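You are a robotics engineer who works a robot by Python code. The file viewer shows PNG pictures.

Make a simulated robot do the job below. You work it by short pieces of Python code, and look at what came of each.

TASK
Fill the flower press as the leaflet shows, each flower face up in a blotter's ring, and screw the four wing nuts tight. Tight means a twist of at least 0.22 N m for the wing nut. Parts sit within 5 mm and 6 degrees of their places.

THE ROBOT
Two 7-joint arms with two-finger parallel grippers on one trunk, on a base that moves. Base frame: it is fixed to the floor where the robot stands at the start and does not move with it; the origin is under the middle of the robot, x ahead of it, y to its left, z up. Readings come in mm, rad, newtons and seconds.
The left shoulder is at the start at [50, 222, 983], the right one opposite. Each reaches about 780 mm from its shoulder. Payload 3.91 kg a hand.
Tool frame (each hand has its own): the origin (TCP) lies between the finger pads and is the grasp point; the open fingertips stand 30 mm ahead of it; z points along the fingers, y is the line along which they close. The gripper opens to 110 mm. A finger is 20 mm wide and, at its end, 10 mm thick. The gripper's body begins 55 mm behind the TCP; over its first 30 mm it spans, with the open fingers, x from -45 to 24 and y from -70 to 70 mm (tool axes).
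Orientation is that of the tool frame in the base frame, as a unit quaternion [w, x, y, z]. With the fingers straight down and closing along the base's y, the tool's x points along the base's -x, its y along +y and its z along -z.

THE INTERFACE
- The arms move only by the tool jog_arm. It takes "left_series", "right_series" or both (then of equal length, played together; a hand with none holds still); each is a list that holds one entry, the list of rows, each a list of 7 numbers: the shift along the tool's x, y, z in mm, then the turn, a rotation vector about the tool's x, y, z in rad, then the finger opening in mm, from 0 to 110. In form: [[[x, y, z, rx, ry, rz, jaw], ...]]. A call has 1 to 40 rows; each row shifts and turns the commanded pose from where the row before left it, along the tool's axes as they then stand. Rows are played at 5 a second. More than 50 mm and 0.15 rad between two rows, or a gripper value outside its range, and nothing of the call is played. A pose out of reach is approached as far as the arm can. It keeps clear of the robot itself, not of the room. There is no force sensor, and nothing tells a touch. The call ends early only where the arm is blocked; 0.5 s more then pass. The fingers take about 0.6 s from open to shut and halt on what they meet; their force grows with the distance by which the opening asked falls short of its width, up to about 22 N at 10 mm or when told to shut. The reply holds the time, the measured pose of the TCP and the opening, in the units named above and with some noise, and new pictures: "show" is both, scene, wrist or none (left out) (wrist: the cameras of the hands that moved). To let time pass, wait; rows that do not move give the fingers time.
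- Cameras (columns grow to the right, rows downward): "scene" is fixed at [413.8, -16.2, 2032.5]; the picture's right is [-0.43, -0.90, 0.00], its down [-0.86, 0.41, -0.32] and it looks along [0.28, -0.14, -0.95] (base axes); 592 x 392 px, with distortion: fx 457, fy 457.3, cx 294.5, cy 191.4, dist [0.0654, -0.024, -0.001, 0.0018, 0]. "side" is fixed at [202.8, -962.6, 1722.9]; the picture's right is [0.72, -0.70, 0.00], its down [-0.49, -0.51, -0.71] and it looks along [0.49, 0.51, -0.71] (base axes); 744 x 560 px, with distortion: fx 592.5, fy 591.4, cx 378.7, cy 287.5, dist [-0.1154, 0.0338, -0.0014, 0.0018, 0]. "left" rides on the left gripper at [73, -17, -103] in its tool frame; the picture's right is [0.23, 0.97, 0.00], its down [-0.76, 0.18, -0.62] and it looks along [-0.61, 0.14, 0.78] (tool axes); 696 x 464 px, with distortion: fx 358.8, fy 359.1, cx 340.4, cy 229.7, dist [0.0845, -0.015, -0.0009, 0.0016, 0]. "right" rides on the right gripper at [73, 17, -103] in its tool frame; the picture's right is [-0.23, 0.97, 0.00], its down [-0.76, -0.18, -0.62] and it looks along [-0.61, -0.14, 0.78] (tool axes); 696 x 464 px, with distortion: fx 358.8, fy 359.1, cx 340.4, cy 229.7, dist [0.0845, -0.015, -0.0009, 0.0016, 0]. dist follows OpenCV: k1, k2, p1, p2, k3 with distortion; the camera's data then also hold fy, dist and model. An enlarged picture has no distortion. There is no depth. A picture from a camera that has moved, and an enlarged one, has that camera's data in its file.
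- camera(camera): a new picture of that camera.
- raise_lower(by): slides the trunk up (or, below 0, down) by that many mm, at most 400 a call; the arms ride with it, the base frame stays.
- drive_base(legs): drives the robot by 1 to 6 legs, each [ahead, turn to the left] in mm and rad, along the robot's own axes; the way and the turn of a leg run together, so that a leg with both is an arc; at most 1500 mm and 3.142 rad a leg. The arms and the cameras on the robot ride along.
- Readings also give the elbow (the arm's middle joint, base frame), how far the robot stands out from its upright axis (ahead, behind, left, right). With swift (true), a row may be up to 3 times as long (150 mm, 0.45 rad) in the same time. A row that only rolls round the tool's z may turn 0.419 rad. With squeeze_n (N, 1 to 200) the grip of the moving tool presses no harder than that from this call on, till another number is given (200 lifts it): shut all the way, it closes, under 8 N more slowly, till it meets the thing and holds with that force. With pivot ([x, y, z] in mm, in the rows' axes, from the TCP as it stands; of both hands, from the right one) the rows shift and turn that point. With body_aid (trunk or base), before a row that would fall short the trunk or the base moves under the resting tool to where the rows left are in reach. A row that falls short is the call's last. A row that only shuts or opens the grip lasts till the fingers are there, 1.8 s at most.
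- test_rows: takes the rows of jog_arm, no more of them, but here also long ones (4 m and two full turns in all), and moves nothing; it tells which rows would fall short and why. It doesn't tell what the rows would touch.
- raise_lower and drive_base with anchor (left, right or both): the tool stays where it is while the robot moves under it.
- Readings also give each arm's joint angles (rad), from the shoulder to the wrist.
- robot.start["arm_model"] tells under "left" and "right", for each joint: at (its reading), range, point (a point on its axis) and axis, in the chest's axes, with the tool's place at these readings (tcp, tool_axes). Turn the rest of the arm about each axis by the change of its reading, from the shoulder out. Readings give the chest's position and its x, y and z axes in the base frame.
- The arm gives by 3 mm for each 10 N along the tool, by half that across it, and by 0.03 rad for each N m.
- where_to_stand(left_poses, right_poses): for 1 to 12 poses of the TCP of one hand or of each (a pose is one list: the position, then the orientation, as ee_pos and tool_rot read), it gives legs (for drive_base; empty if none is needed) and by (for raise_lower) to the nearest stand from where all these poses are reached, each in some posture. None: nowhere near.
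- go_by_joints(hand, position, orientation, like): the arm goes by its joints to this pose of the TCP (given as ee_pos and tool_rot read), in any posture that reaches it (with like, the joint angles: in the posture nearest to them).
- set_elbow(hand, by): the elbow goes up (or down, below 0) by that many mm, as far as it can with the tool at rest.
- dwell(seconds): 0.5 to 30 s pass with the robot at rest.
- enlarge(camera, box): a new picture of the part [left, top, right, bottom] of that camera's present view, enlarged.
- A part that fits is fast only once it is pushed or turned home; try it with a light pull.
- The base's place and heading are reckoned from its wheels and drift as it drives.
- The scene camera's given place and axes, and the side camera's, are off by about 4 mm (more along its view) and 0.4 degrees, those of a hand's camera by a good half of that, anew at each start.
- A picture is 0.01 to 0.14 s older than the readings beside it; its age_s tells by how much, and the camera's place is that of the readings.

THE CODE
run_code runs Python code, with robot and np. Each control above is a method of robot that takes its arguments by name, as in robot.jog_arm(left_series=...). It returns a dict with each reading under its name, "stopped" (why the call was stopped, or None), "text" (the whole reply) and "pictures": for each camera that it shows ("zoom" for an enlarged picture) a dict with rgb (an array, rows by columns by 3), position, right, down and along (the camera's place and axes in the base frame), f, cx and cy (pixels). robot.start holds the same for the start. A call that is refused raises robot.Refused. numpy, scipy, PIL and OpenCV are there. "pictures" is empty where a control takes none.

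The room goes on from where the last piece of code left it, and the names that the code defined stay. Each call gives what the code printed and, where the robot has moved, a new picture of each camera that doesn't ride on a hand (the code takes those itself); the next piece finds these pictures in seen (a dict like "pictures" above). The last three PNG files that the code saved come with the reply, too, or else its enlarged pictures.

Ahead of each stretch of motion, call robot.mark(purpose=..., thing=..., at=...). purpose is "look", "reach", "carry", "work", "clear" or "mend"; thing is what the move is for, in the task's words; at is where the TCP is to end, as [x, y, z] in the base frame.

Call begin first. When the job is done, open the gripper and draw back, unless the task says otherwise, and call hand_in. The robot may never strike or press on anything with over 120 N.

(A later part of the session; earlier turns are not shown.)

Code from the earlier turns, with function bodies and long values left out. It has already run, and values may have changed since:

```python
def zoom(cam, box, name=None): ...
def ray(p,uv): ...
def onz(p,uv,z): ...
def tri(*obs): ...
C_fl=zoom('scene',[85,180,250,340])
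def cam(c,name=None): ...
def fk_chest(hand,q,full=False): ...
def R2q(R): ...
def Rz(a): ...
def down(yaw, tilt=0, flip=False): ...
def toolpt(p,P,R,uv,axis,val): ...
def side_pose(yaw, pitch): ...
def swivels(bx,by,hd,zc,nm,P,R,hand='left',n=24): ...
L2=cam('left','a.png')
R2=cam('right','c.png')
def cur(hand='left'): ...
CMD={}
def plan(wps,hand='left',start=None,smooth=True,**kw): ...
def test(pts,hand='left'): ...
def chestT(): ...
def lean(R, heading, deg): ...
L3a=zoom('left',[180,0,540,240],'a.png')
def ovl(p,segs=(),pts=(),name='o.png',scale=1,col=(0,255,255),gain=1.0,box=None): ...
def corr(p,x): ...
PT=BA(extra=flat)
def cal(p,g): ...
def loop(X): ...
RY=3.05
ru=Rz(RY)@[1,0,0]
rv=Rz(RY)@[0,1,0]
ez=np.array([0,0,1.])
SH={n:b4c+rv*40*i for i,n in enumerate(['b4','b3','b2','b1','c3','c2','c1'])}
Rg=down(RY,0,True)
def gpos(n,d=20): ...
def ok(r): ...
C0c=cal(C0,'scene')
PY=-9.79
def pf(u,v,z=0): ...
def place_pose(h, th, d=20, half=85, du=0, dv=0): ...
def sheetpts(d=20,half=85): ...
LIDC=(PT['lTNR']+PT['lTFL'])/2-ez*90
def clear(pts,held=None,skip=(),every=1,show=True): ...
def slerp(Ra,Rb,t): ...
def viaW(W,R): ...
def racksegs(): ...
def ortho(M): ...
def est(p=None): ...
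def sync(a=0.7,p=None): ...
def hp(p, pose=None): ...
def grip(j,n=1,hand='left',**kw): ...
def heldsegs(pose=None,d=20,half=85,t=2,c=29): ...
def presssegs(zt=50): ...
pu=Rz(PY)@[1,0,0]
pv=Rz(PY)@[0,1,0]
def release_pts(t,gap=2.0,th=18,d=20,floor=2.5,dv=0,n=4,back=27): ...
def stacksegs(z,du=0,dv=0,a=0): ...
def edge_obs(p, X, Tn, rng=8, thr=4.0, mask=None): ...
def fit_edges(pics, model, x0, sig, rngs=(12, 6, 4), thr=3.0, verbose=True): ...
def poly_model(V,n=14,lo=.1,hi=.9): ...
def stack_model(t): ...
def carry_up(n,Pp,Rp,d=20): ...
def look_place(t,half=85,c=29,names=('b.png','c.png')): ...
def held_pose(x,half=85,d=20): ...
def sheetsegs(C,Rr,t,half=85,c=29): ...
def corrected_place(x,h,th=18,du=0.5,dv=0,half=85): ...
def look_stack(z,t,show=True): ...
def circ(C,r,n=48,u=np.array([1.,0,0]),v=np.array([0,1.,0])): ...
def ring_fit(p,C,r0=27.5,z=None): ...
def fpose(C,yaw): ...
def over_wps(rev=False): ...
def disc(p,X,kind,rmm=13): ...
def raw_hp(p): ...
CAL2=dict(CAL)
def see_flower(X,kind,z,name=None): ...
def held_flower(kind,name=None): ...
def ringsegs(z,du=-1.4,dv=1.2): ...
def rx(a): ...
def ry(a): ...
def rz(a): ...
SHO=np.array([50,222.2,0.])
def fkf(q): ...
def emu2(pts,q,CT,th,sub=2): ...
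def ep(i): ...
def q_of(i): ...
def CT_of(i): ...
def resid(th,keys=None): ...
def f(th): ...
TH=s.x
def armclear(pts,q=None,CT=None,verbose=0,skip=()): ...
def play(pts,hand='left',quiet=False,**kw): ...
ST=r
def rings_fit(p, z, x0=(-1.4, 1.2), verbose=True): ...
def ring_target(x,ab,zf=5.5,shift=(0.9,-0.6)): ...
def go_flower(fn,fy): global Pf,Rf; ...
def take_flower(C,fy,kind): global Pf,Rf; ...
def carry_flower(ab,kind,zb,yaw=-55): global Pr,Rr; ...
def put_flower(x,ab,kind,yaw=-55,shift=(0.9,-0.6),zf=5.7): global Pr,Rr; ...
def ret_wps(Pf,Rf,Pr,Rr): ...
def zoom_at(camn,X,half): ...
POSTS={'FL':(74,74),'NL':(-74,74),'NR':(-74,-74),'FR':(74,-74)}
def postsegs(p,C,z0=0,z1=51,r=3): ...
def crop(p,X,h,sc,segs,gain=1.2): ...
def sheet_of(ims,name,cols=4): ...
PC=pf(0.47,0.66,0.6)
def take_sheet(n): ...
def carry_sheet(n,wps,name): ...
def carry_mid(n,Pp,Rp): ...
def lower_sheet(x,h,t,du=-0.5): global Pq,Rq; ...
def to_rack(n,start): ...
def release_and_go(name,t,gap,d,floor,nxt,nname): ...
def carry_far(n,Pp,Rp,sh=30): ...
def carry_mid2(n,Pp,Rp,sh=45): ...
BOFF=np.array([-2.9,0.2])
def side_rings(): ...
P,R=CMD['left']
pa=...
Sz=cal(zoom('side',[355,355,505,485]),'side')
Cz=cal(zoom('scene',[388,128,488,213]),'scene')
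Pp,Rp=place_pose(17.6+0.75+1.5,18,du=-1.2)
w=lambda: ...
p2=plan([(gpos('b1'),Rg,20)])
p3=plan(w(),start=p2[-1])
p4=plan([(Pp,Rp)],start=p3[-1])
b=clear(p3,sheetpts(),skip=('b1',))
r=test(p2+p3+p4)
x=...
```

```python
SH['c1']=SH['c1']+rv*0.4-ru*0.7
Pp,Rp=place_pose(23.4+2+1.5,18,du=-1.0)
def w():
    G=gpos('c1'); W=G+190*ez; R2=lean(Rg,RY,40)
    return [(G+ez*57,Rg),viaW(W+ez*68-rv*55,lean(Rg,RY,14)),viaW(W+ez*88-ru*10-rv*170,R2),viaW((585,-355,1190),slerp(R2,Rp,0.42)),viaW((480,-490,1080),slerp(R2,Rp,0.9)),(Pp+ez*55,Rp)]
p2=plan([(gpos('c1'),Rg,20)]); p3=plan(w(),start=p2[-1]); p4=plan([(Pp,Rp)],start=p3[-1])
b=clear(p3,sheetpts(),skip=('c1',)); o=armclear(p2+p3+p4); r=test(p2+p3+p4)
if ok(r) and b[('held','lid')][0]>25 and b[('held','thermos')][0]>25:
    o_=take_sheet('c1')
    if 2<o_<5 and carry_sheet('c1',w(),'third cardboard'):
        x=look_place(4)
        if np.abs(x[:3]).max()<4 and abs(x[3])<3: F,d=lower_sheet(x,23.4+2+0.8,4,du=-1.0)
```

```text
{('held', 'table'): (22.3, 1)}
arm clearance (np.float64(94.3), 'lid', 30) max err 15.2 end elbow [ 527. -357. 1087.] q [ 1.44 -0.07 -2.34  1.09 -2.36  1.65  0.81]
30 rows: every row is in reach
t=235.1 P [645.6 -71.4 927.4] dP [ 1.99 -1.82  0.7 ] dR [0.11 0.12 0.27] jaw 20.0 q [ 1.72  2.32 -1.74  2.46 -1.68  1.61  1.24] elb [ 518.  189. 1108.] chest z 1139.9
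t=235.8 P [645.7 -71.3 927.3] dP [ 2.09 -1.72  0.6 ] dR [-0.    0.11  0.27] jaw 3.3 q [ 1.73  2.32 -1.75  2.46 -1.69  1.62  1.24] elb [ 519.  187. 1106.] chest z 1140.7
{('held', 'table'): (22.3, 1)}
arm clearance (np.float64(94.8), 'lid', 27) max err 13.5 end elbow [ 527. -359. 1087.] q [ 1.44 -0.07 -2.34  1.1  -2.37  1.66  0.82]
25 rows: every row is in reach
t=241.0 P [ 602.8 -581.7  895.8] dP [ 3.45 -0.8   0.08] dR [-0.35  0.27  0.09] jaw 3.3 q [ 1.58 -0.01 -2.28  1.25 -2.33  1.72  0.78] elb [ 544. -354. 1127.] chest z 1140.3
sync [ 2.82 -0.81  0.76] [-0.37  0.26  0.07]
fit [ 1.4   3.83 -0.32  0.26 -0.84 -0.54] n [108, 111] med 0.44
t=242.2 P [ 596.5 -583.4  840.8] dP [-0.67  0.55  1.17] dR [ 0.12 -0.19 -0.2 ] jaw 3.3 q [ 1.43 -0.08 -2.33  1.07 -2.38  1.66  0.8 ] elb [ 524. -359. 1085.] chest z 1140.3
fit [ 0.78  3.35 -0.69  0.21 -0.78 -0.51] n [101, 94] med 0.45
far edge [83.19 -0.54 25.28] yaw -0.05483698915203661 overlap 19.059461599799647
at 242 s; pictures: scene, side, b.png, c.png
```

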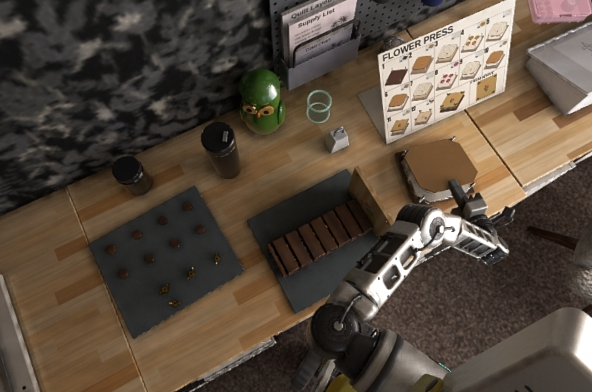

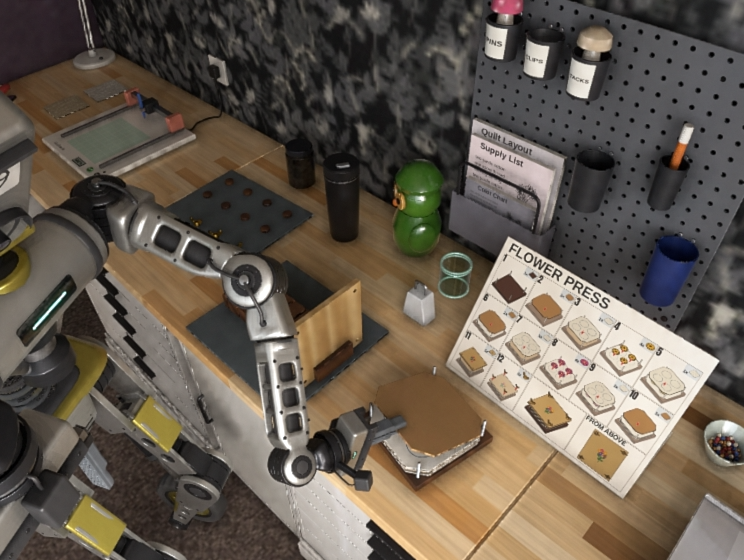

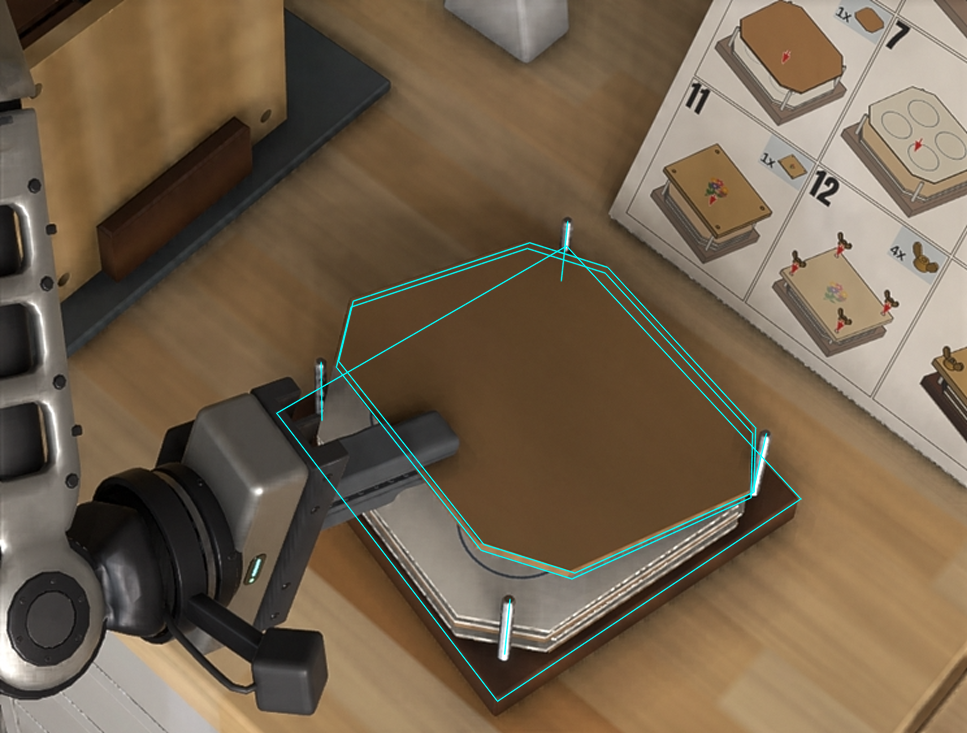

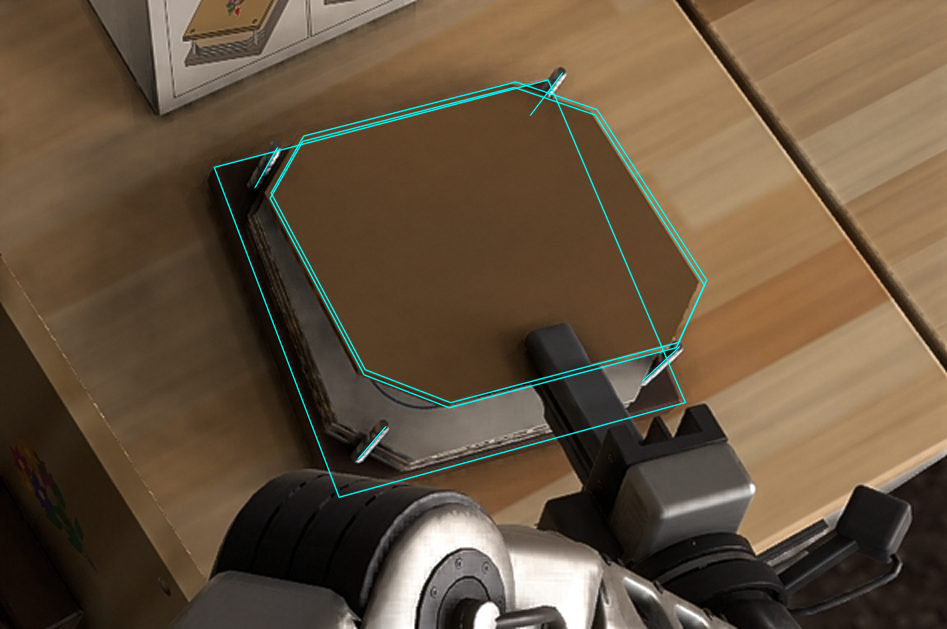

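```python
print(LIDC, PT['lTNR'],PT['lTNL'],PT['lTFR'],PT['lTFL'])
pL=cal(L3a,'hand'); n_=rv
def onplane(p,uv,X0,n): o,v=ray(p,uv); return o+v*((X0-o)@n)/(v@n)
a=onplane(pL,(552.5,139.5),PT['hTN'],rv); b=onplane(pL,(584,136),PT['hTN'],rv); print('hole dia',np.linalg.norm(a-b))
c0,Rb0=np.array(ST['chest position']),None
for hand in ('left','right'):
  for beta in (0,10,20,30):
    for hz in (0,35):
        Rl=down(RY,90-beta,True); E=LIDC-ru*90+ez*hz; Pl=E+Rl[:,2]*(25-30)
        r=swivels(194,-155.5,-60,1140,'lid',Pl,Rl,hand)
        Rp_=side_pose(PY+beta,0); Pp_=pf(-90,-hz,48)-Rp_[:,2]*5
        r2=swivels(194,-155.5,-60,1140,'put',Pp_,Rp_,hand)
        print(hand,beta,hz,r and (round(r[0]),[o[0] for o in r[1]]),r2 and (round(r2[0]),[o[0] for o in r2[1]]))
```

```text
[ 659.75 -350.18  836.63] [ 570.63 -360.59  926.44] [ 569.61 -349.34  925.79] [ 749.42 -350.57  926.48] [ 748.87 -339.78  926.82]
hole dia 8.691642922605194
left 0 0 (413, [-180, -165, -150, 165]) (568, [-180, -165, 60, 75, 90, 105, 120, 135, 150, 165])
put out of reach 596.3920717238321
left 0 35 (388, [-180, -165, -150, 165]) None
put out of reach 595.8204155508905
left 10 0 (388, [-180, -165, -150, 165]) None
put out of reach 624.8054947073515
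left 10 35 (365, [-180, -165, -150, 165]) None
put out of reach 624.1015445164869
left 20 0 (365, [-180, -165, -150, 165]) None
put out of reach 653.5908152876451
left 20 35 (344, [-180, -165, -150, 45]) None
put out of reach 652.0183161584321
left 30 0 (345, [-180, -165, -150, 45, 60]) None
put out of reach 681.8816067398986
left 30 35 (325, [-180, -165, -150, 45, 60]) None
right 0 0 (465, [-180, -165, -150, -135, -120, -105, -90, -75, -60, 150, 165]) (557, [-180, -165, -150, -135, -120, -105, -90, -75, -60, -45, 165])
right 0 35 (443, [-180, -165, -150, -135, -120, -105, -90, -75, -60, -45, 150, 165]) (569, [-180, -165, -150, -135, -120, -105, -90, -75, -60, -45, 150, 165])
right 10 0 (446, [-180, -165, -150, -135, -120, -105, -90, -75, -60, -45, 150, 165]) (571, [-180, -165, -150, -135, -120, -105, -90, -75, -60, -45, 150, 165])
right 10 35 (426, [-180, -150, -135, -120, -105, -90, -75, -60, -45, 165]) (584, [-180, -165, -150, -135, -120, -105, -90, -75, -60, -45, 30, 135, 150, 165])
put out of reach 589.4620209701928
right 20 0 (435, [-180, -150, -135, -120, -105, -90, -75, -60, -45, 165]) None
put out of reach 604.3470271244419
right 20 35 (417, [-180, -150, -135, -120, -105, -90, -75, -60, -45, 165]) None
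put out of reach 612.6813649160814
right 30 0 (431, [-180, -150, -135, -120, -105, -90, -75, -60, -45, 165]) None
put out of reach 628.7326418971136
right 30 35 (415, [-180, -150, -135, -120, -105, -90, -75, -60, -45, 165]) None
at 242 s; pictures: none, as the robot has not moved
```

```python
Cn=zoom('scene',[150,235,235,320],'a.png'); C2=corr(Cn,CAL2['scene']); Cf2=corr(C_fl,CAL2['scene'])
NUT={k:onz(Cf2,uv,757.5) for k,uv in (('n1',(312,302)),('n2',(288,268)),('n3',(352,230)),('n4',(415,192)))}; print(NUT)
TIPS={k:pf(*ab,50.2) for k,ab in POSTS.items()}
def famrange(bx,by,hd,zc,P):
    Rb=Rz(hd); c=np.array([bx,by,zc]); Pc=Rb.T@(np.array(P)-c); W=Pc+[0,0,190]; az=np.degrees(np.arctan2(W[1]-222,W[0]-50))
    import io,contextlib
    with contextlib.redirect_stdout(io.StringIO()): r=swivels(bx,by,hd,zc,'',P,down(az+hd,0,True),n=36)
    if not r: return 'OUT'
    ps=[o[0] for o in r[1]]; f=lambda l:(min(l),max(l)) if l else None
    return f"{round(r[0])} out{f([p for p in ps if 0<p<=120])} in{f([p for p in ps if -120<=p<0])}"
for st in ((194,-155.5,-75,1140),(194,-155.5,-95,1100),(197,-195,-86,1060),(197,-195,-86,1110),(205,-235,-72,1100),(205,-260,-65,1100)):
    print(st,(Rz(st[2])@SHO+[st[0],st[1],0]).round())
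    for k,v in NUT.items(): print('   ',k,famrange(*st,(v[0],v[1],785)))
    for k,v in TIPS.items(): print('   ',k,famrange(*st,(v[0],v[1],840)))
```

```text
{'n1': array([657.29, 234.65, 757.5 ]), 'n2': array([703.38, 245.96, 757.5 ]), 'n3': array([712.49, 166.3 , 757.5 ]), 'n4': array([722.28,  85.97, 757.5 ])}
(194, -155.5, -75, 1140) [ 422. -146.    0.]
    n1 477 out(110, 120) in(-80, -60)
    n2 510 out(30, 120) in(-100, -50)
    n3 458 out(20, 120) in(-70, -50)
    n4 414 out(10, 120) in(-120, -10)
    FL 534 out(50, 120) in(-120, -40)
    NL 431 out(30, 120) in(-50, -40)
    NR 551 out(40, 120) in(-120, -40)
    FR OUT
(194, -155.5, -95, 1100) [ 411. -225.    0.]
    n1 536 out(120, 120) in(-120, -50)
    n2 568 outNone in(-120, -40)
    n3 509 out(120, 120) in(-120, -50)
    n4 457 out(110, 120) in(-120, -70)
    FL 481 out(10, 120) in(-120, -10)
    NL 364 out(10, 120) in(-120, -10)
    NR 476 out(20, 120) in(-120, -30)
    FR 570 out(50, 120) in(-120, -30)
(197, -195, -86, 1060) [ 422. -229.    0.]
    n1 527 outNone in(-120, -50)
    n2 559 outNone in(-120, -50)
    n3 498 out(120, 120) in(-120, -60)
    n4 444 out(120, 120) inNone
    FL 465 out(10, 120) in(-120, -10)
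    NL 348 out(20, 120) in(-120, -20)
    NR 463 out(30, 120) in(-120, -30)
    FR 557 out(50, 120) in(-120, -30)
(197, -195, -86, 1110) [ 422. -229.    0.]
    n1 537 out(120, 120) in(-120, -50)
    n2 569 outNone in(-120, -40)
    n3 509 out(120, 120) in(-120, -50)
    n4 456 out(110, 120) in(-70, -70)
    FL 471 out(10, 120) in(-120, -20)
    NL 356 out(20, 120) in(-120, -30)
    NR 469 out(30, 120) in(-120, -40)
    FR 561 out(50, 120) in(-120, -30)
(205, -235, -72, 1100) [ 432. -214.    0.]
    n1 517 out(120, 120) in(-120, -60)
    n2 549 out(30, 120) in(-120, -50)
    n3 489 out(20, 120) in(-70, -70)
    n4 436 out(10, 120) in(-120, -10)
    FL 472 out(20, 120) in(-120, -30)
    NL 361 out(30, 120) in(-40, -40)
    NR 478 out(50, 120) in(-40, -40)
    FR 567 out(40, 120) in(-120, -40)
(205, -260, -65, 1100) [ 428. -211.    0.]
    n1 517 out(20, 120) in(-120, -60)
    n2 549 out(30, 120) in(-120, -50)
    n3 489 out(10, 120) in(-80, -50)
    n4 437 out(10, 120) in(-120, -10)
    FL 477 out(30, 120) in(-120, -30)
    NL 365 out(40, 120) inNone
    NR 482 out(40, 120) inNone
    FR 572 out(40, 120) in(-120, -40)
at 242 s; pictures: a.png
```

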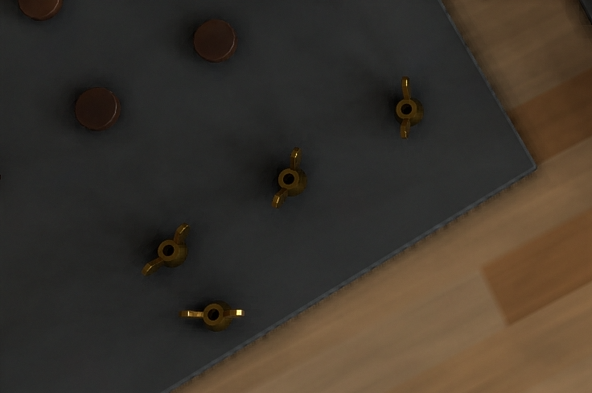

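```python
WG={}
for k,a,b in (('n1',(186,314),(240,313)),('n2',(149,270),(183,228)),('n3',(277,201),(296,153)),('n4',(404,133),(406,81))):
    A=onz(C2,a,768); B=onz(C2,b,768); WG[k]=np.degrees(np.arctan2(*(B-A)[[1,0]]))%180; print(k,WG[k].round(1),np.linalg.norm(B-A).round(1),((A+B)/2).round(1))
pts=release_pts(4,gap=1.5,d=19.5,floor=3.5,back=27.5); P,R,j=pts[-1]
for yaw in (WG['n1'],WG['n1']-180):
    Rn=down(yaw,0,True); Pn=np.array([*NUT['n1'][:2],835])
    pa=plan([(P-pu*12+ez*45,R,60),((640,-500,975),slerp(R,down(-30,20,True),0.55)),((720,-340,1000),down(-20,20,True)),((740,-80,930),down(yaw*.3,12,True)),((690,150,880),down(yaw*.8,3,True),35),(Pn,Rn,24)],start=pts[-1])
    print(yaw); clear(pa); o=armclear(pts+pa+plan([(Pn-ez*50,Rn)],start=pa[-1]),verbose=5); r=test(pts+pa+[(Pn-ez*50,Rn,24)])
```

```text
n1 65.9 31.4 [655.6 232.7 768. ]
n2 118.7 30.1 [702.1 244.7 768. ]
n3 136.8 29.8 [711.4 165.6 768. ]
n4 155.8 31.4 [720.3  86.3 768. ]
65.89193818443636
{('hand', 'lid'): (39.3, 15)}
1 [ 598. -584.  840.] [ 1.41 -0.07 -2.31  1.08 -2.41  1.67  0.8 ] [ 527. -358. 1081.] 0.0
6 [ 596. -584.  840.] [ 1.39 -0.05 -2.26  1.08 -2.46  1.69  0.77] [ 530. -355. 1075.] 0.0
11 [ 566. -573.  907.] [ 1.53  0.01 -2.09  1.31 -2.38  1.86  0.82] [ 549. -353. 1118.] 0.0
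16 [ 635. -506.  973.] [ 1.7   0.49 -1.83  1.67 -2.11  1.79  1.15] [ 654. -261. 1169.] 0.0
21 [ 709. -382.  998.] [ 1.72  1.11 -1.65  1.97 -1.9   1.66  1.39] [ 709.  -89. 1162.] 0.0
26 [ 737. -181.  961.] [ 1.67  1.81 -1.64  2.24 -1.83  1.59  1.56] [ 641.  101. 1134.] 0.0
31 [723.  35. 907.] [ 1.58  2.45 -1.74  2.15 -1.79  1.4   1.4 ] [ 479.  202. 1136.] 0.0
36 [663. 222. 843.] [ 1.23  2.57 -2.07  1.72 -1.33  0.87  1.11] [ 449.  199. 1210.] 16.0
40 [657. 235. 785.] [ 1.14  2.38 -2.34  1.59 -1.01  0.56  0.95] [ 502.  186. 1213.] 0.0
arm clearance (np.float64(83.8), 'lid', 6) max err 33.7 end elbow [ 502.  186. 1213.] q [ 1.14  2.38 -2.34  1.59 -1.01  0.56  0.95]
38 rows: every row is in reach
-114.10806181556364
{('hand', 'lid'): (37.4, 15)}
1 [ 598. -584.  840.] [ 1.41 -0.07 -2.31  1.08 -2.41  1.67  0.8 ] [ 527. -358. 1081.] 0.0
6 [ 596. -584.  840.] [ 1.39 -0.05 -2.26  1.08 -2.46  1.69  0.77] [ 530. -355. 1075.] 0.0
11 [ 566. -573.  909.] [ 1.53  0.02 -2.09  1.32 -2.37  1.86  0.83] [ 550. -352. 1119.] 0.0
16 [ 638. -503.  974.] [ 1.7   0.51 -1.82  1.68 -2.1   1.79  1.15] [ 657. -256. 1169.] 0.0
21 [ 712. -373.  999.] [ 1.72  1.15 -1.63  1.99 -1.89  1.65  1.4 ] [ 709.  -78. 1160.] 0.0
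26 [ 737. -164.  955.] [ 1.66  1.96 -1.64  2.25 -1.78  1.43  0.83] [ 609.  135. 1131.] 0.0
31 [727.  25. 909.] [ 1.55  2.48 -1.72  2.08 -1.6   1.28 -0.38] [ 472.  203. 1141.] 0.0
36 [681. 176. 869.] [ 1.26  2.57 -1.93  1.82 -1.36  1.01 -1.58] [ 450.  199. 1207.] 17.8
41 [657. 235. 798.] [ 1.1   2.4  -2.3   1.62 -0.99  0.58 -2.2 ] [ 498.  184. 1224.] 0.0
42 [657. 235. 785.] [ 1.12  2.36 -2.35  1.59 -0.96  0.54 -2.22] [ 507.  184. 1216.] 0.0
arm clearance (np.float64(83.8), 'lid', 6) max err 18.4 end elbow [ 507.  184. 1216.] q [ 1.12  2.36 -2.35  1.59 -0.96  0.54 -2.22]
40 rows: every row is in reach
at 242 s; pictures: scene, side
```

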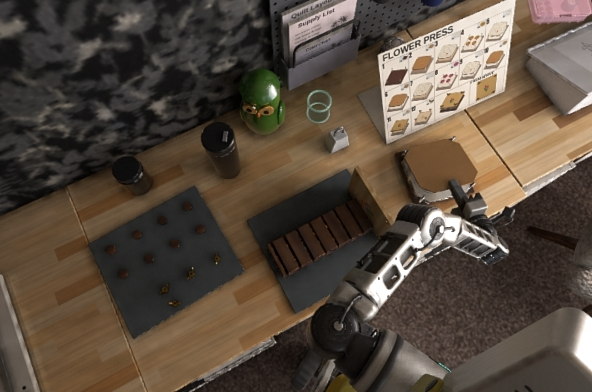

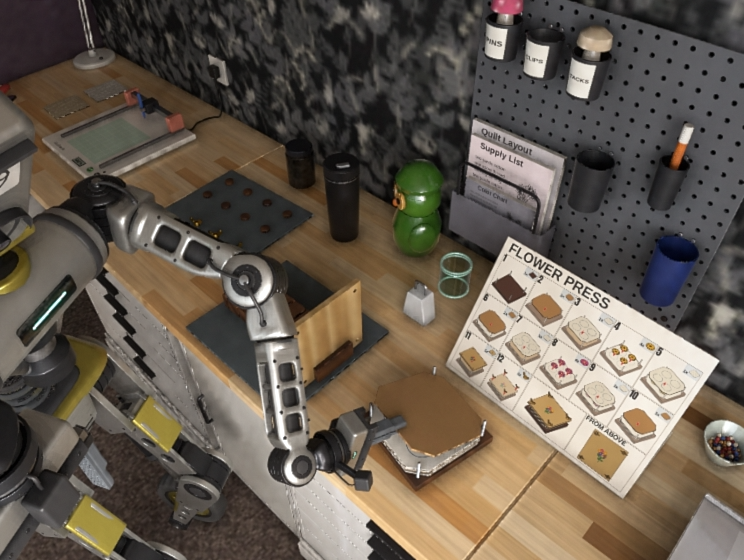

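```python
Rn=down(WG['n1'],0,True); Pn=np.array([*NUT['n1'][:2],830])
pa=plan([(P-pu*12+ez*45,R,60),((640,-500,975),slerp(R,down(-30,20,True),0.55)),((730,-340,1000),down(-20,18,True)),((775,-80,925),down(20,10,True)),((735,140,865),down(52,3,True),35),(Pn,Rn,24)],start=pts[-1])
clear(pa); o=armclear(pts+pa+plan([(Pn-ez*50,Rn)],start=pa[-1]))
if ok(test(pts+pa+[(Pn-ez*50,Rn,24)])):
    robot.mark(purpose='clear',thing='third cardboard',at=[float(v) for v in P]); play(pts)
    robot.mark(purpose='reach',thing='first wing nut',at=[float(v) for v in Pn]); play(pa); sync(0.8)
    N1=raw_hp(zoom('left',[250,110,430,260],'a.png'))
    xb,Sb2,Cb2=look_stack(27.4,4)
```

```text
{('hand', 'lid'): (37.6, 15)}
arm clearance (np.float64(83.8), 'lid', 6) max err 18.1 end elbow [ 497.  189. 1206.] q [ 1.18  2.39 -2.35  1.58 -1.06  0.58  0.98]
38 rows: every row is in reach
t=244.6 P [ 573.8 -580.6  841.4] dP [-0.33 -0.62  0.77] dR [ 0.12 -0.19 -0.2 ] jaw 77.3 q [ 1.42 -0.11 -2.31  1.11 -2.37  1.71  0.82] elb [ 517. -362. 1084.] chest z 1140.3
t=251.1 P [656.7 235.2 834. ] dP [-0.59  0.55  4.  ] dR [ 0.12 -0.19  0.18] jaw 24.0 q [ 1.17  2.56 -2.15  1.68 -1.21  0.77  1.05] elb [ 452.  196. 1224.] chest z 1142.5
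sync [-0.37  0.68  3.97] [ 0.15 -0.17  0.13]
fit [-2.73 -0.22 -0.09 27.78] n [107, 106] med 1.41
at 251 s; pictures: scene, side, a.png, b.png, c.png
```

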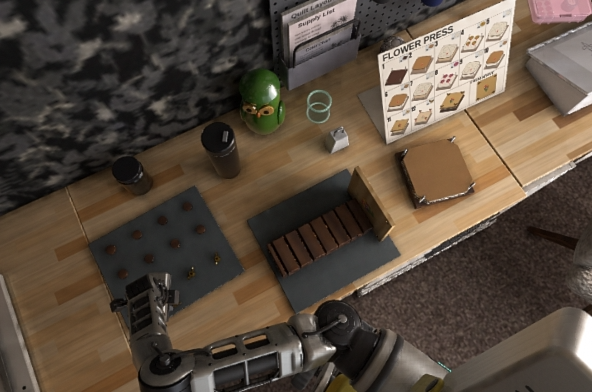

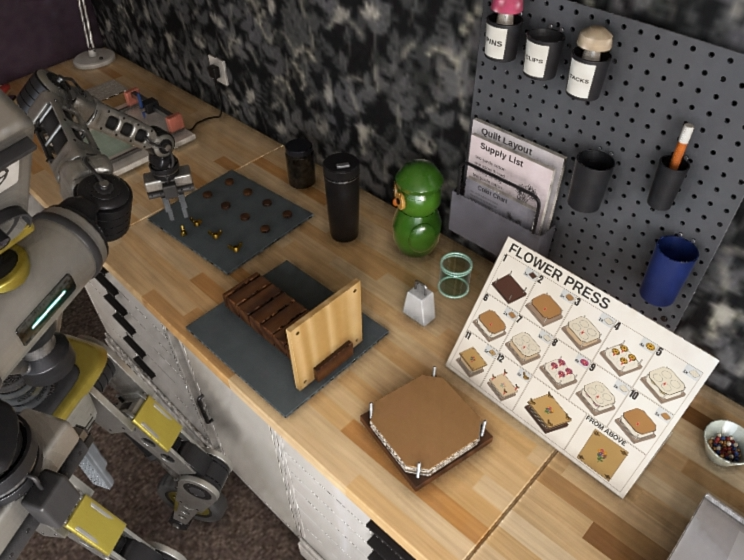

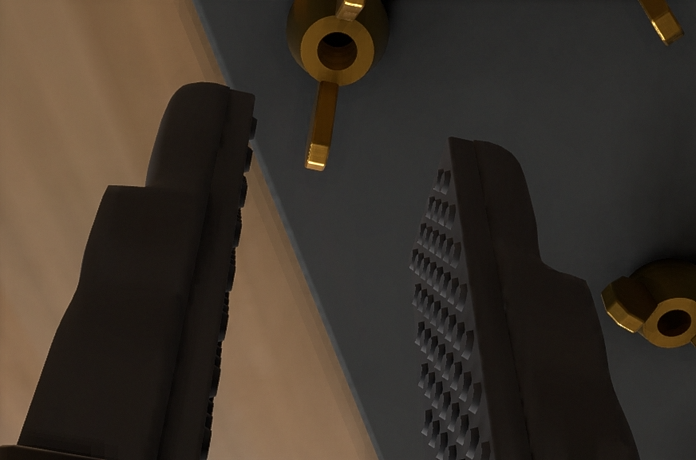

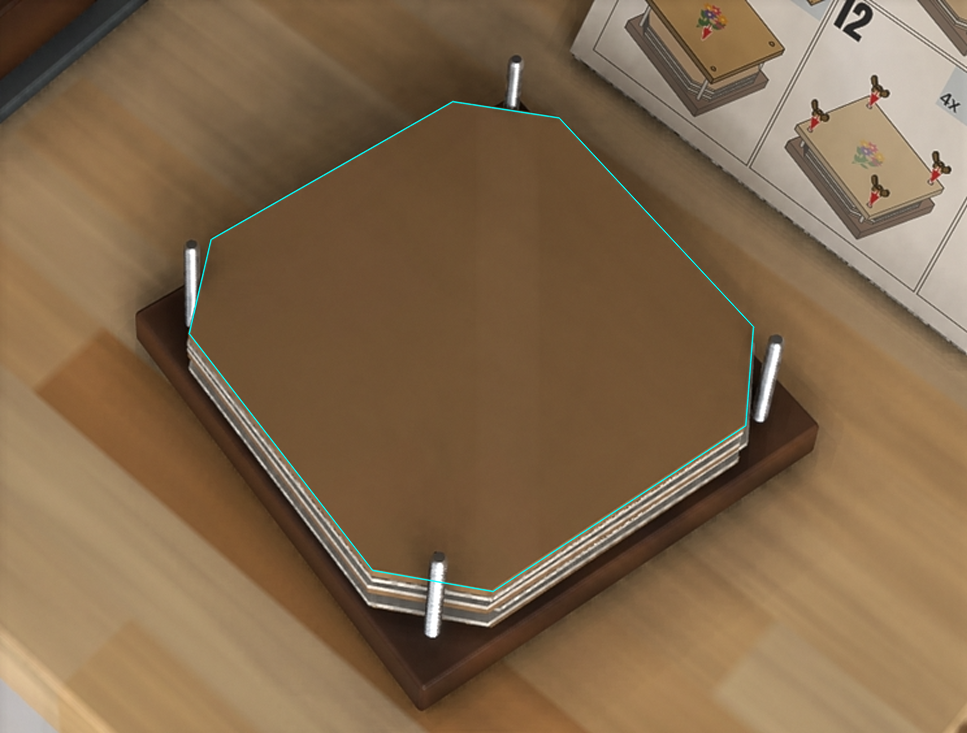

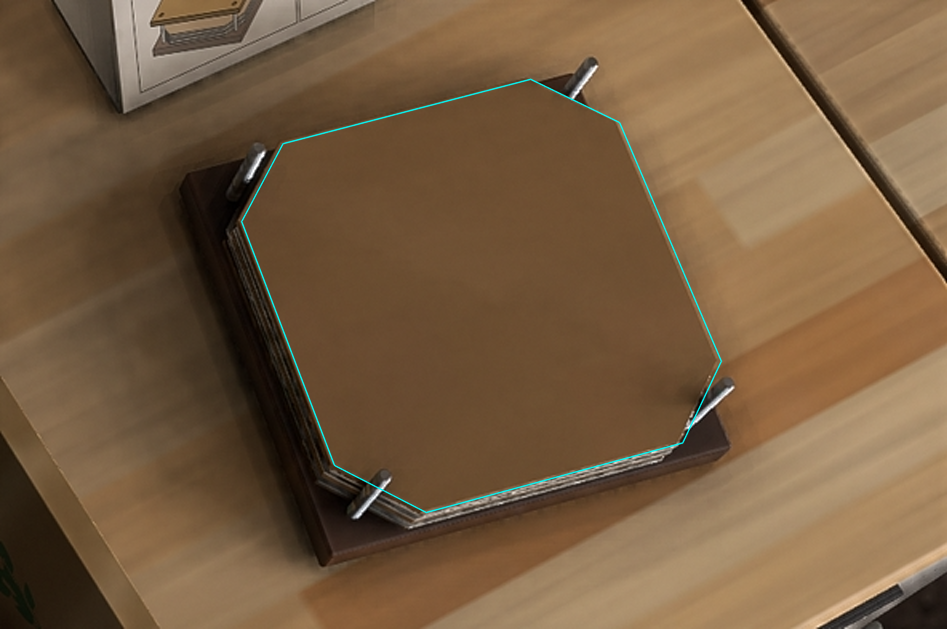

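```python
N1c=cal(N1,'hand'); P,R=CMD['left']
for nm,uv in (('L pad tip',(254,93)),('R pad tip',(450,137)),('L step in',(147,185)),('L step out',(107,186)),('L thick',(78,288)),('L root',(18,444)),('R step in',(541,262)),('R step out',(588,281))):
    print(nm,toolpt(N1c,P,R,uv,0,10))
DL=45; LT=11.
Rl=down(RY,90,True); LE=LIDC-ru*90; Pl=LE+ru*(DL-30); print(Pl)
Pl0=LE-ru*75+ez*25-rv*5
r=swivels(194,-155.5,-60,1142,'lid',Pl0,Rl,'right')
for o in r[1]: print(o[0],o[1],o[2].round())
Rlp=side_pose(PY,3); r=swivels(194,-155.5,-60,1142,'put',pf(-75,0,52),Rlp,'right')
for o in r[1]: print(o[0],o[1],o[2].round())
print(ST['right_joint angles'],ST['right_ee_pos'])
```

```text
L pad tip [ 10.   -13.34  31.87]
R pad tip [10.   12.93 31.23]
L step in [ 10.   -23.19   4.02]
L step out [ 10.   -27.19   2.2 ]
L thick [ 10.   -26.67 -16.7 ]
L root [ 10.   -27.22 -38.26]
R step in [10.   21.75  4.31]
R step out [10.   27.07  2.23]
[ 584.86 -354.17  836.63]
-180 [-0.05  0.05 -0.82  1.78 -2.    0.31 -1.12] [  25. -309.  844.]
-165 [ 0.11  0.18 -1.01  1.78 -2.38  0.13 -0.57] [  17. -365.  849.]
-150 [ 0.29  0.26 -1.22  1.78  2.35  0.14  1.15] [  20. -418.  864.]
-135 [ 0.49  0.31 -1.44  1.78  2.    0.31  1.68] [  34. -467.  889.]
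-120 [ 0.7   0.31 -1.68  1.78  1.97  0.5   1.89] [  56. -507.  920.]
-105 [ 0.91  0.27 -1.91  1.78  2.01  0.69  2.04] [  87. -536.  957.]
-90 [ 1.09  0.18 -2.12  1.78  2.07  0.88  2.17] [ 123. -552.  997.]
-75 [ 1.25  0.06 -2.31  1.78  2.16  1.05  2.3 ] [ 162. -554. 1037.]
-60 [ 1.39 -0.08 -2.48  1.78  2.27  1.22  2.43] [ 202. -541. 1073.]
150 [-0.29 -0.26 -0.5   1.78 -2.    0.69 -1.48] [  68. -209.  864.]
165 [-0.18 -0.09 -0.65  1.78 -1.97  0.5  -1.33] [  42. -257.  849.]
-180 [ 0.57 -0.29 -0.42  0.68 -1.09  0.42 -0.54] [ 191. -409.  914.]
-165 [ 0.62 -0.21 -0.65  0.68 -0.71  0.35 -0.68] [ 181. -427.  916.]
-150 [ 0.68 -0.15 -0.89  0.68 -0.24  0.31 -0.92] [ 175. -446.  922.]
-135 [ 0.75 -0.11 -1.13  0.68  0.28  0.31 -1.21] [ 173. -464.  933.]
-120 [ 0.83 -0.08 -1.37  0.68  0.75  0.36 -1.44] [ 175. -479.  946.]
-105 [ 0.92 -0.07 -1.61  0.68  1.12  0.43 -1.58] [ 180. -491.  961.]
-90 [ 1.   -0.09 -1.85  0.68  1.42  0.51 -1.64] [ 188. -500.  978.]
-75 [ 1.08 -0.12 -2.09  0.68  1.67  0.6  -1.64] [ 200. -503.  995.]
-60 [ 1.15 -0.17 -2.33  0.68  1.89  0.69 -1.61] [ 213. -502. 1011.]
-45 [ 1.21 -0.24 -2.56  0.68  2.1   0.77 -1.56] [ 227. -496. 1024.]
165 [ 0.54 -0.37 -0.18  0.68 -1.4   0.51 -0.47] [ 203. -393.  916.]
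[-0.274, 2.388, 0.693, 1.66, -0.757, 1.721, -2.583] [141.2, -617.9, 1222.6]
at 251 s; pictures: none, as the robot has not moved
```

```python
c,Rb=chestT(); Rb=ortho(Rb)
qa=np.array(ST['right_joint angles'])
Pl0=LE-ru*85+ez*30-rv*5
for psi in (-105,-120,-135):
    sol=[o for o in swivels(194,-155.5,-60,1142,'lid',Pl0,Rl,'right')[1] if o[0]==psi][0][1].copy()
    sol[4]-=np.pi; sol[5]*=-1; sol[6]-=np.pi; print(psi,sol)
    for f in np.linspace(0,1,9):
        p,r_,pp,_=fk_chest('right',qa+(sol-qa)*f,True); P=Rb@p+c; A=np.array(ST['right_ee_pos']); u=(Pl0-A)/np.linalg.norm(Pl0-A)
        print('  ',P.round(),'z',(Rb@r_)[:,2],'elb',(Rb@pp[3]+c).round(),'off line',np.linalg.norm(np.cross(P-A,u)).round())
```

```text
-105 [ 0.91  0.3  -1.91  1.82 -1.13 -0.7  -1.13]
   [ 141. -618. 1223.] z [ 0.  0. -1.] elb [-103. -474. 1356.] off line 0.0
   [  89. -687. 1170.] z [ 0.33 -0.05 -0.94] elb [-168. -469. 1302.] off line 96.0
   [  61. -734. 1090.] z [ 0.57 -0.14 -0.81] elb [-210. -469. 1231.] off line 193.0
   [  79. -752.  994.] z [ 0.73 -0.21 -0.65] elb [-221. -476. 1151.] off line 269.0
   [ 149. -738.  907.] z [ 0.83 -0.24 -0.5 ] elb [-201. -490. 1074.] off line 301.0
   [ 256. -687.  851.] z [ 0.9  -0.23 -0.36] elb [-154. -508. 1011.] off line 281.0
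   [ 368. -599.  835.] z [ 0.96 -0.18 -0.24] elb [ -85. -526.  969.] off line 211.0
   [ 451. -485.  847.] z [ 0.99 -0.08 -0.12] elb [  -5. -539.  953.] off line 110.0
   [ 486. -365.  867.] z [ 1.    0.06 -0.  ] elb [  79. -541.  959.] off line 1.0
-120 [ 0.7   0.35 -1.68  1.82 -1.15 -0.51 -1.28]
   [ 141. -618. 1223.] z [ 0.  0. -1.] elb [-103. -474. 1356.] off line 0.0
   [  92. -683. 1169.] z [ 0.31 -0.03 -0.95] elb [-165. -473. 1303.] off line 94.0
   [  63. -727. 1089.] z [ 0.54 -0.1  -0.84] elb [-206. -472. 1234.] off line 189.0
   [  75. -743.  993.] z [ 0.7  -0.16 -0.69] elb [-221. -476. 1156.] off line 265.0
   [ 134. -729.  904.] z [ 0.81 -0.19 -0.55] elb [-207. -484. 1079.] off line 303.0
   [ 230. -681.  842.] z [ 0.89 -0.18 -0.41] elb [-168. -494. 1011.] off line 290.0
   [ 340. -599.  819.] z [ 0.95 -0.14 -0.28] elb [-107. -505.  960.] off line 225.0
   [ 433. -490.  833.] z [ 0.99 -0.06 -0.14] elb [ -33. -511.  930.] off line 122.0
   [ 486. -364.  867.] z [ 1.    0.06 -0.  ] elb [  48. -511.  922.] off line 1.0
-135 [ 0.48  0.34 -1.44  1.82 -1.1  -0.31 -1.51]
   [ 141. -618. 1223.] z [ 0.  0. -1.] elb [-103. -474. 1356.] off line 0.0
   [  95. -678. 1167.] z [ 0.29 -0.01 -0.96] elb [-163. -476. 1302.] off line 92.0
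   [  68. -718. 1087.] z [ 0.53 -0.05 -0.85] elb [-203. -476. 1233.] off line 184.0
   [  76. -731.  993.] z [ 0.7  -0.09 -0.71] elb [-220. -477. 1156.] off line 259.0
   [ 127. -715.  903.] z [ 0.82 -0.12 -0.56] elb [-210. -478. 1077.] off line 298.0
   [ 214. -668.  837.] z [ 0.9  -0.12 -0.42] elb [-177. -480. 1006.] off line 290.0
   [ 319. -590.  809.] z [ 0.95 -0.09 -0.28] elb [-122. -481.  948.] off line 231.0
   [ 418. -486.  822.] z [ 0.99 -0.03 -0.14] elb [ -52. -478.  909.] off line 129.0
   [ 486. -364.  867.] z [ 1.    0.06 -0.  ] elb [  25. -469.  890.] off line 1.0
at 251 s; pictures: none, as the robot has not moved
```

```python
Pl0=LE-ru*135+ez*40-rv*25
sol=[o for o in swivels(194,-155.5,-60,1142,'lid',Pl0,Rl,'right')[1] if o[0]==-120][0][1].copy()
if sol[4]>0: sol[4]-=np.pi; sol[5]*=-1; sol[6]-=np.pi
print(Pl0,sol)
robot.mark(purpose='reach',thing='lid (top board)',at=[float(v) for v in Pl])
try:
    r=robot.go_by_joints(hand='right',position=[float(v) for v in Pl0],orientation=R2q(Rl),like=[float(v) for v in sol]); ST=r; print(r['text'])
    CMD['right']=(Pl0,Rl); Rr0=cam('right','a.png')
except robot.Refused as e: print('refused',e)
```

```text
[ 436.4  -387.12  876.63] [ 0.62  0.54 -1.58  1.98 -1.22 -0.42 -1.28]
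refused it found no way there; nothing moved
at 251 s; pictures: scene, side
```

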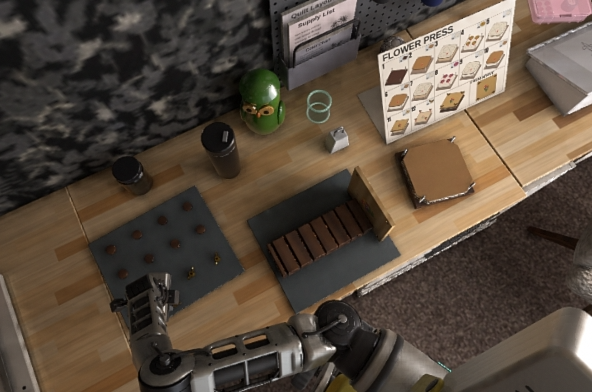

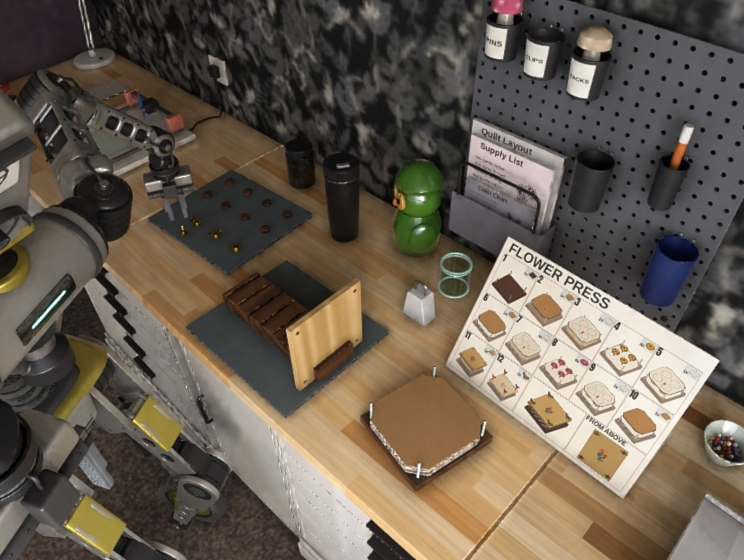

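```python
M_=np.diag([1.,-1,1])
def emuR(pts,q=None,verbose=3):
    c,Rb=chestT(); Rb=ortho(Rb); q=ST['right_joint angles'] if q is None else q
    mp=[(M_@Rb.T@(P-c),M_@Rb.T@R@M_,j) for P,R,j in pts]
    o=emu2(mp,q,(np.zeros(3),np.eye(3)),TH); o=[(a,Rb@M_@E+c,Rb@M_@W+c,e) for a,E,W,e in o]
    for i,(a,E,W,e) in enumerate(o):
        if verbose and(i%verbose==0 or i==len(o)-1): print(i+1,pts[i][0].round(),a,'E',E.round(),'W',W.round(),round(e,1))
    return o
CMD['right']=cur('right'); P0,R0=CMD['right']; print(P0)
Pl0=LE-ru*70+ez*4
def jw(qb,fs):
    out=[]
    for f in fs:
        p,r_=fk_chest('right',qa+(qb-qa)*f); out.append((Rb@p+c,ortho(Rb@r_)))
    return out
qb=np.array([0.7,0.35,-1.68,1.82,-1.15,-0.51,-1.28])
def lid_rest(start):
    a=plan([(Pl,Rl)],hand='right',start=start)
    Rt=side_pose(PY,3); Pt=pf(-75,0,52)
    b=plan([(Pl+ez*55,Rl),(Pl+ez*85-rv*60-ru*15,slerp(Rl,Rt,.2)),(Pt+ez*65+pv*50,slerp(Rl,Rt,.9)),(Pt+ez*25,Rt),(Pt,Rt)],hand='right',start=a[-1]); return a+b
cands={'joint':jw(qb,[.15,.3,.45,.6,.75,.88])+[(Pl0,Rl,30)],
 'direct':[(np.array([190,-640,1050]),slerp(R0,Rl,.3)),(np.array([310,-560,900]),slerp(R0,Rl,.65)),(np.array([430,-400,848]),slerp(R0,Rl,.95)),(Pl0,Rl,30)]}
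for k,w_ in cands.items():
    pa=plan(w_,hand='right'); pb=lid_rest(pa[-1]); print(k,len(pa),len(pb)); o=emuR(pa+pb,verbose=5); r=test(pa+pb,'right')
```

```text
[ 141.2 -617.9 1222.6]
joint 27 20
1 [ 135. -625. 1219.] [-0.28  2.35  0.7   1.66 -0.78  1.72 -2.56] E [-110. -478. 1347.] W [ 130. -626. 1409.] 0.0
6 [  79. -702. 1143.] [-0.2   1.96  0.46  1.68 -0.91  1.42 -2.3 ] E [-187. -483. 1258.] W [   3. -692. 1317.] 0.0
11 [  74. -739.  996.] [-0.15  1.47  0.19  1.73 -1.09  1.04 -1.99] E [-221. -473. 1115.] W [ -59. -711. 1129.] 0.0
16 [ 210. -693.  849.] [ 0.15  1.06 -0.49  1.76 -1.22  0.49 -1.66] E [-172. -474.  993.] W [  43. -656.  932.] 0.0
21 [ 384. -553.  822.] [ 0.28  0.65 -0.89  1.8  -1.86  0.16 -0.92] E [ -77. -464.  909.] W [ 200. -534.  864.] 0.1
26 [ 494. -373.  840.] [ 0.11  0.19 -1.01  1.71 -2.06  0.09 -0.9 ] E [  16. -369.  850.] W [ 304. -381.  843.] 0.0
31 [ 585. -354.  837.] [ 0.33 -0.05 -1.16  1.36 -1.98 -0.05 -0.87] E [ 109. -385.  865.] W [ 395. -364.  837.] 0.0
36 [ 573. -422.  922.] [ 0.12 -0.23 -0.65  1.61 -2.21  0.46 -0.61] E [ 122. -315.  859.] W [ 383. -422.  917.] 0.0
41 [ 607. -486.  902.] [ 0.3  -0.25 -0.61  1.34 -2.06  0.33 -0.05] E [ 152. -355.  875.] W [ 418. -465.  901.] 0.0
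46 [ 611. -583.  825.] [ 0.53 -0.3  -0.36  0.79 -1.34  0.42 -0.34] E [ 189. -400.  908.] W [ 424. -551.  835.] 0.0
47 [ 611. -583.  810.] [ 0.55 -0.32 -0.31  0.69 -1.25  0.46 -0.49] E [ 196. -401.  913.] W [ 424. -551.  820.] 0.0
47 rows: every row is in reach
direct 20 20
1 [ 143. -622. 1210.] [-0.31  2.36  0.7   1.67 -0.76  1.7  -2.55] E [-104. -482. 1348.] W [ 140. -629. 1399.] 0.0
6 [ 189. -640. 1053.] [-0.7   2.23  0.6   1.69 -0.55  1.28 -2.36] E [-101. -543. 1279.] W [ 125. -712. 1217.] 0.0
11 [ 286. -581.  919.] [-1.15  2.32  0.57  1.79  0.14  0.7  -2.6 ] E [ -55. -589. 1213.] W [ 151. -672. 1028.] 11.8
16 [ 396. -438.  856.] [-1.15  2.57  0.33  2.04  1.69  1.32 -3.  ] E [  12. -596. 1228.] W [ 156. -581.  979.] 229.6
21 [ 514. -358.  840.] [-1.15  2.57  0.38  2.04  1.57  1.84 -3.  ] E [  13. -596. 1229.] W [ 168. -577.  986.] 416.3
26 [ 585. -354.  882.] [-1.15  2.57  0.45  2.02  1.89  2.01 -3.  ] E [  14. -596. 1230.] W [ 187. -582.  999.] 493.0
31 [ 582. -451.  918.] [-1.15  2.57  0.56  2.09  2.3   2.01 -3.  ] E [  16. -595. 1231.] W [ 206. -556. 1018.] 442.3
36 [ 618. -516.  885.] [-1.15  2.57  0.67  1.98  2.64  2.01 -2.57] E [  17. -595. 1233.] W [ 235. -582. 1043.] 500.9
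40 [ 611. -583.  810.] [-1.15  2.57  0.56  1.79  2.6   2.01 -2.2 ] E [  16. -595. 1231.] W [ 218. -643. 1030.] 555.5
40 rows: right hand would fall short: row 13, 14, 15, 16, 17, 18, 19, 20, 21, 22, 23, 24, 34, 35, 36, 37, 38, 39, 40 (row 13: joint 1, 7 at its end (1 is at the shoulder); short by 35.0 mm and 0.14 rad; another posture of the arm reaches the last pose; with body_aid the robot looks for a place from which the rows are in reach)
at 251 s; pictures: scene, side
```

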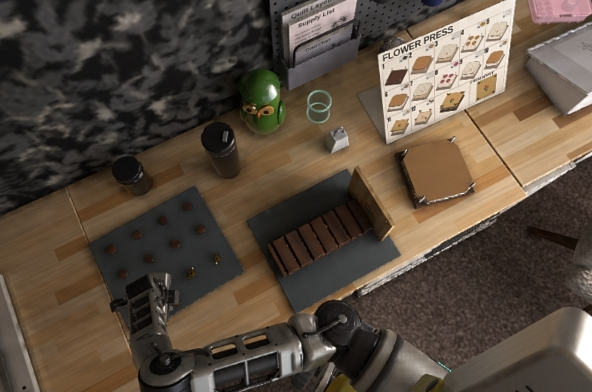

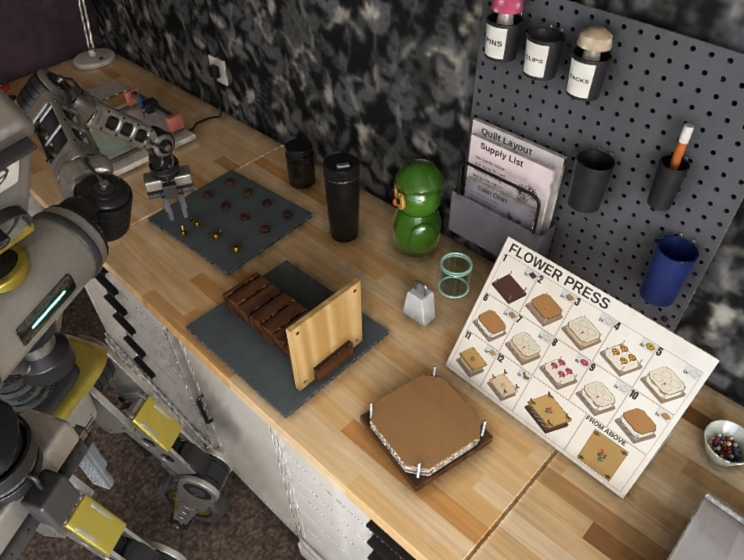

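```python
R3=cam('right','a.png'); Cc=zoom('scene',[480,200,592,350],'b.png')
for nm,uv in (('leg',(273,77)),('seat L',(158,178)),('seat R',(330,148)),('arm',(345,190)),('pale',(108,208)),('pale2',(135,228)),('pale3',(0,203))):
    print(nm,[onz(R2,uv,z).round().tolist() for z in (0,450,650,800)])
for uv in ((560,262),(563,235),(575,290)): print('scene',[onz(C0c,uv,z).round().tolist() for z in (450,550,650,800)])
for uv in ((115,125),(62,170),(100,70),(0,40)): print('L2',[onz(L2,uv,z).round().tolist() for z in (450,550,650,800)])
```

```text
leg [[8.0, -959.0, 0.0], [47.0, -813.0, 450.0], [64.0, -749.0, 650.0], [77.0, -700.0, 800.0]]
seat L [[-363.0, -1479.0, 0.0], [-194.0, -1151.0, 450.0], [-118.0, -1005.0, 650.0], [-62.0, -895.0, 800.0]]
seat R [[260.0, -1148.0, 0.0], [211.0, -936.0, 450.0], [189.0, -842.0, 650.0], [172.0, -771.0, 800.0]]
arm [[372.0, -1312.0, 0.0], [283.0, -1042.0, 450.0], [244.0, -922.0, 650.0], [214.0, -832.0, 800.0]]
pale [[-560.0, -1694.0, 0.0], [-321.0, -1290.0, 450.0], [-215.0, -1110.0, 650.0], [-136.0, -976.0, 800.0]]
pale2 [[-461.0, -1776.0, 0.0], [-257.0, -1343.0, 450.0], [-166.0, -1151.0, 650.0], [-98.0, -1006.0, 800.0]]
pale3 [[-958.0, -1792.0, 0.0], [-579.0, -1353.0, 450.0], [-411.0, -1158.0, 650.0], [-285.0, -1012.0, 800.0]]
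scene [[288.0, -945.0, 450.0], [296.0, -886.0, 550.0], [304.0, -827.0, 650.0], [317.0, -739.0, 800.0]]
scene [[361.0, -1010.0, 450.0], [364.0, -947.0, 550.0], [368.0, -884.0, 650.0], [373.0, -790.0, 800.0]]
scene [[191.0, -933.0, 450.0], [205.0, -875.0, 550.0], [219.0, -817.0, 650.0], [241.0, -730.0, 800.0]]
L2 [[277.0, -1038.0, 450.0], [295.0, -964.0, 550.0], [312.0, -889.0, 650.0], [338.0, -778.0, 800.0]]
L2 [[235.0, -1234.0, 450.0], [258.0, -1134.0, 550.0], [281.0, -1034.0, 650.0], [315.0, -885.0, 800.0]]
L2 [[213.0, -945.0, 450.0], [239.0, -883.0, 550.0], [264.0, -820.0, 650.0], [303.0, -726.0, 800.0]]
L2 [[67.0, -1019.0, 450.0], [111.0, -947.0, 550.0], [156.0, -875.0, 650.0], [222.0, -767.0, 800.0]]
at 251 s; pictures: a.png, b.png
```

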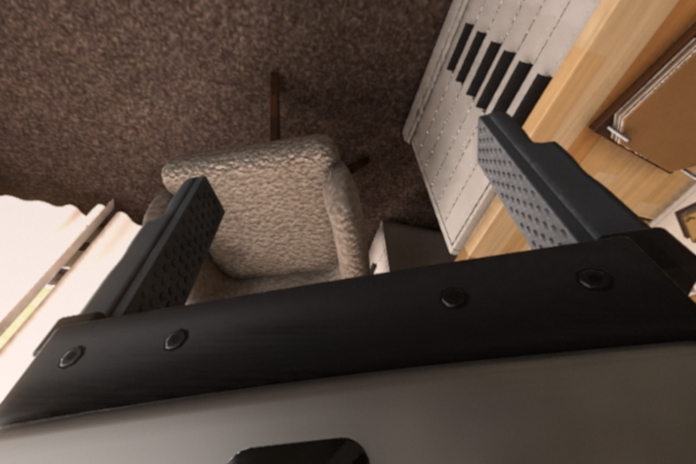

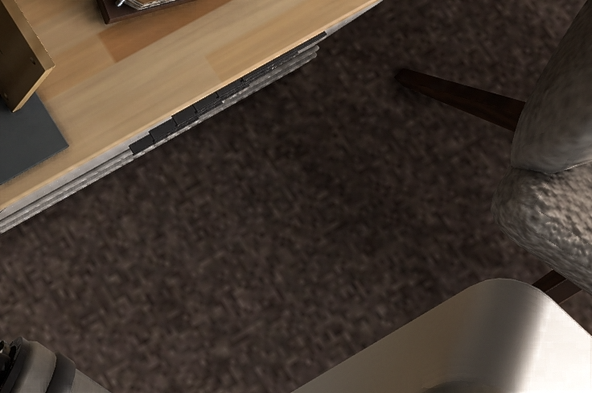

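```python
pa=plan(cands['joint'],hand='right')
play(pa,hand='right')
Rr1=cam('right','a.png')
def lidsegs(C,u,v,n,t=LT,holes=True):
    s=[]; Q=[[C+u*a*90+v*b*90+n*c*t/2 for a,b in((1,1),(-1,1),(-1,-1),(1,-1))] for c in(-1,1)]
    s+=loop(Q[0])+loop(Q[1])+[(Q[0][i],Q[1][i]) for i in range(4)]
    if holes:
        for a in(-74,74):
            for b in(-74,74): s+=loop(circ(C+u*a+v*b+n*t/2,4.4,12,u,v))
    return s
ovl(Rr1,lidsegs(LIDC,ru,ez,rv),name='a.png',scale=1.5)
def fingersegs(P,R,j):
    s=[]
    for g in(-1,1): s+=loop([P+R@[a,g*j/2,b] for a,b in((10,30),(-10,30),(-10,-40),(10,-40))])
    return s
Sz=cal(zoom('side',[230,290,380,410]),'side'); ovl(Sz,lidsegs(LIDC,ru,ez,-rv)+fingersegs(*cur('right'),30),name='b.png',scale=1.3)
Cz=cal(zoom('scene',[335,160,445,290]),'scene'); ovl(Cz,lidsegs(LIDC,ru,ez,rv)+fingersegs(*cur('right'),30),name='c.png',scale=2)
```

```text
t=257.3 P [ 501.  -359.2  841.4] dP [ 1.02 -0.5   0.77] dR [-0.08 -0.    0.11] jaw 29.7 q [ 0.08  0.14 -0.99  1.7  -1.9   0.12 -1.1 ] elb [  21. -352.  846.] chest z 1142.1
at 257 s; pictures: scene, side, a.png, b.png, c.png
```

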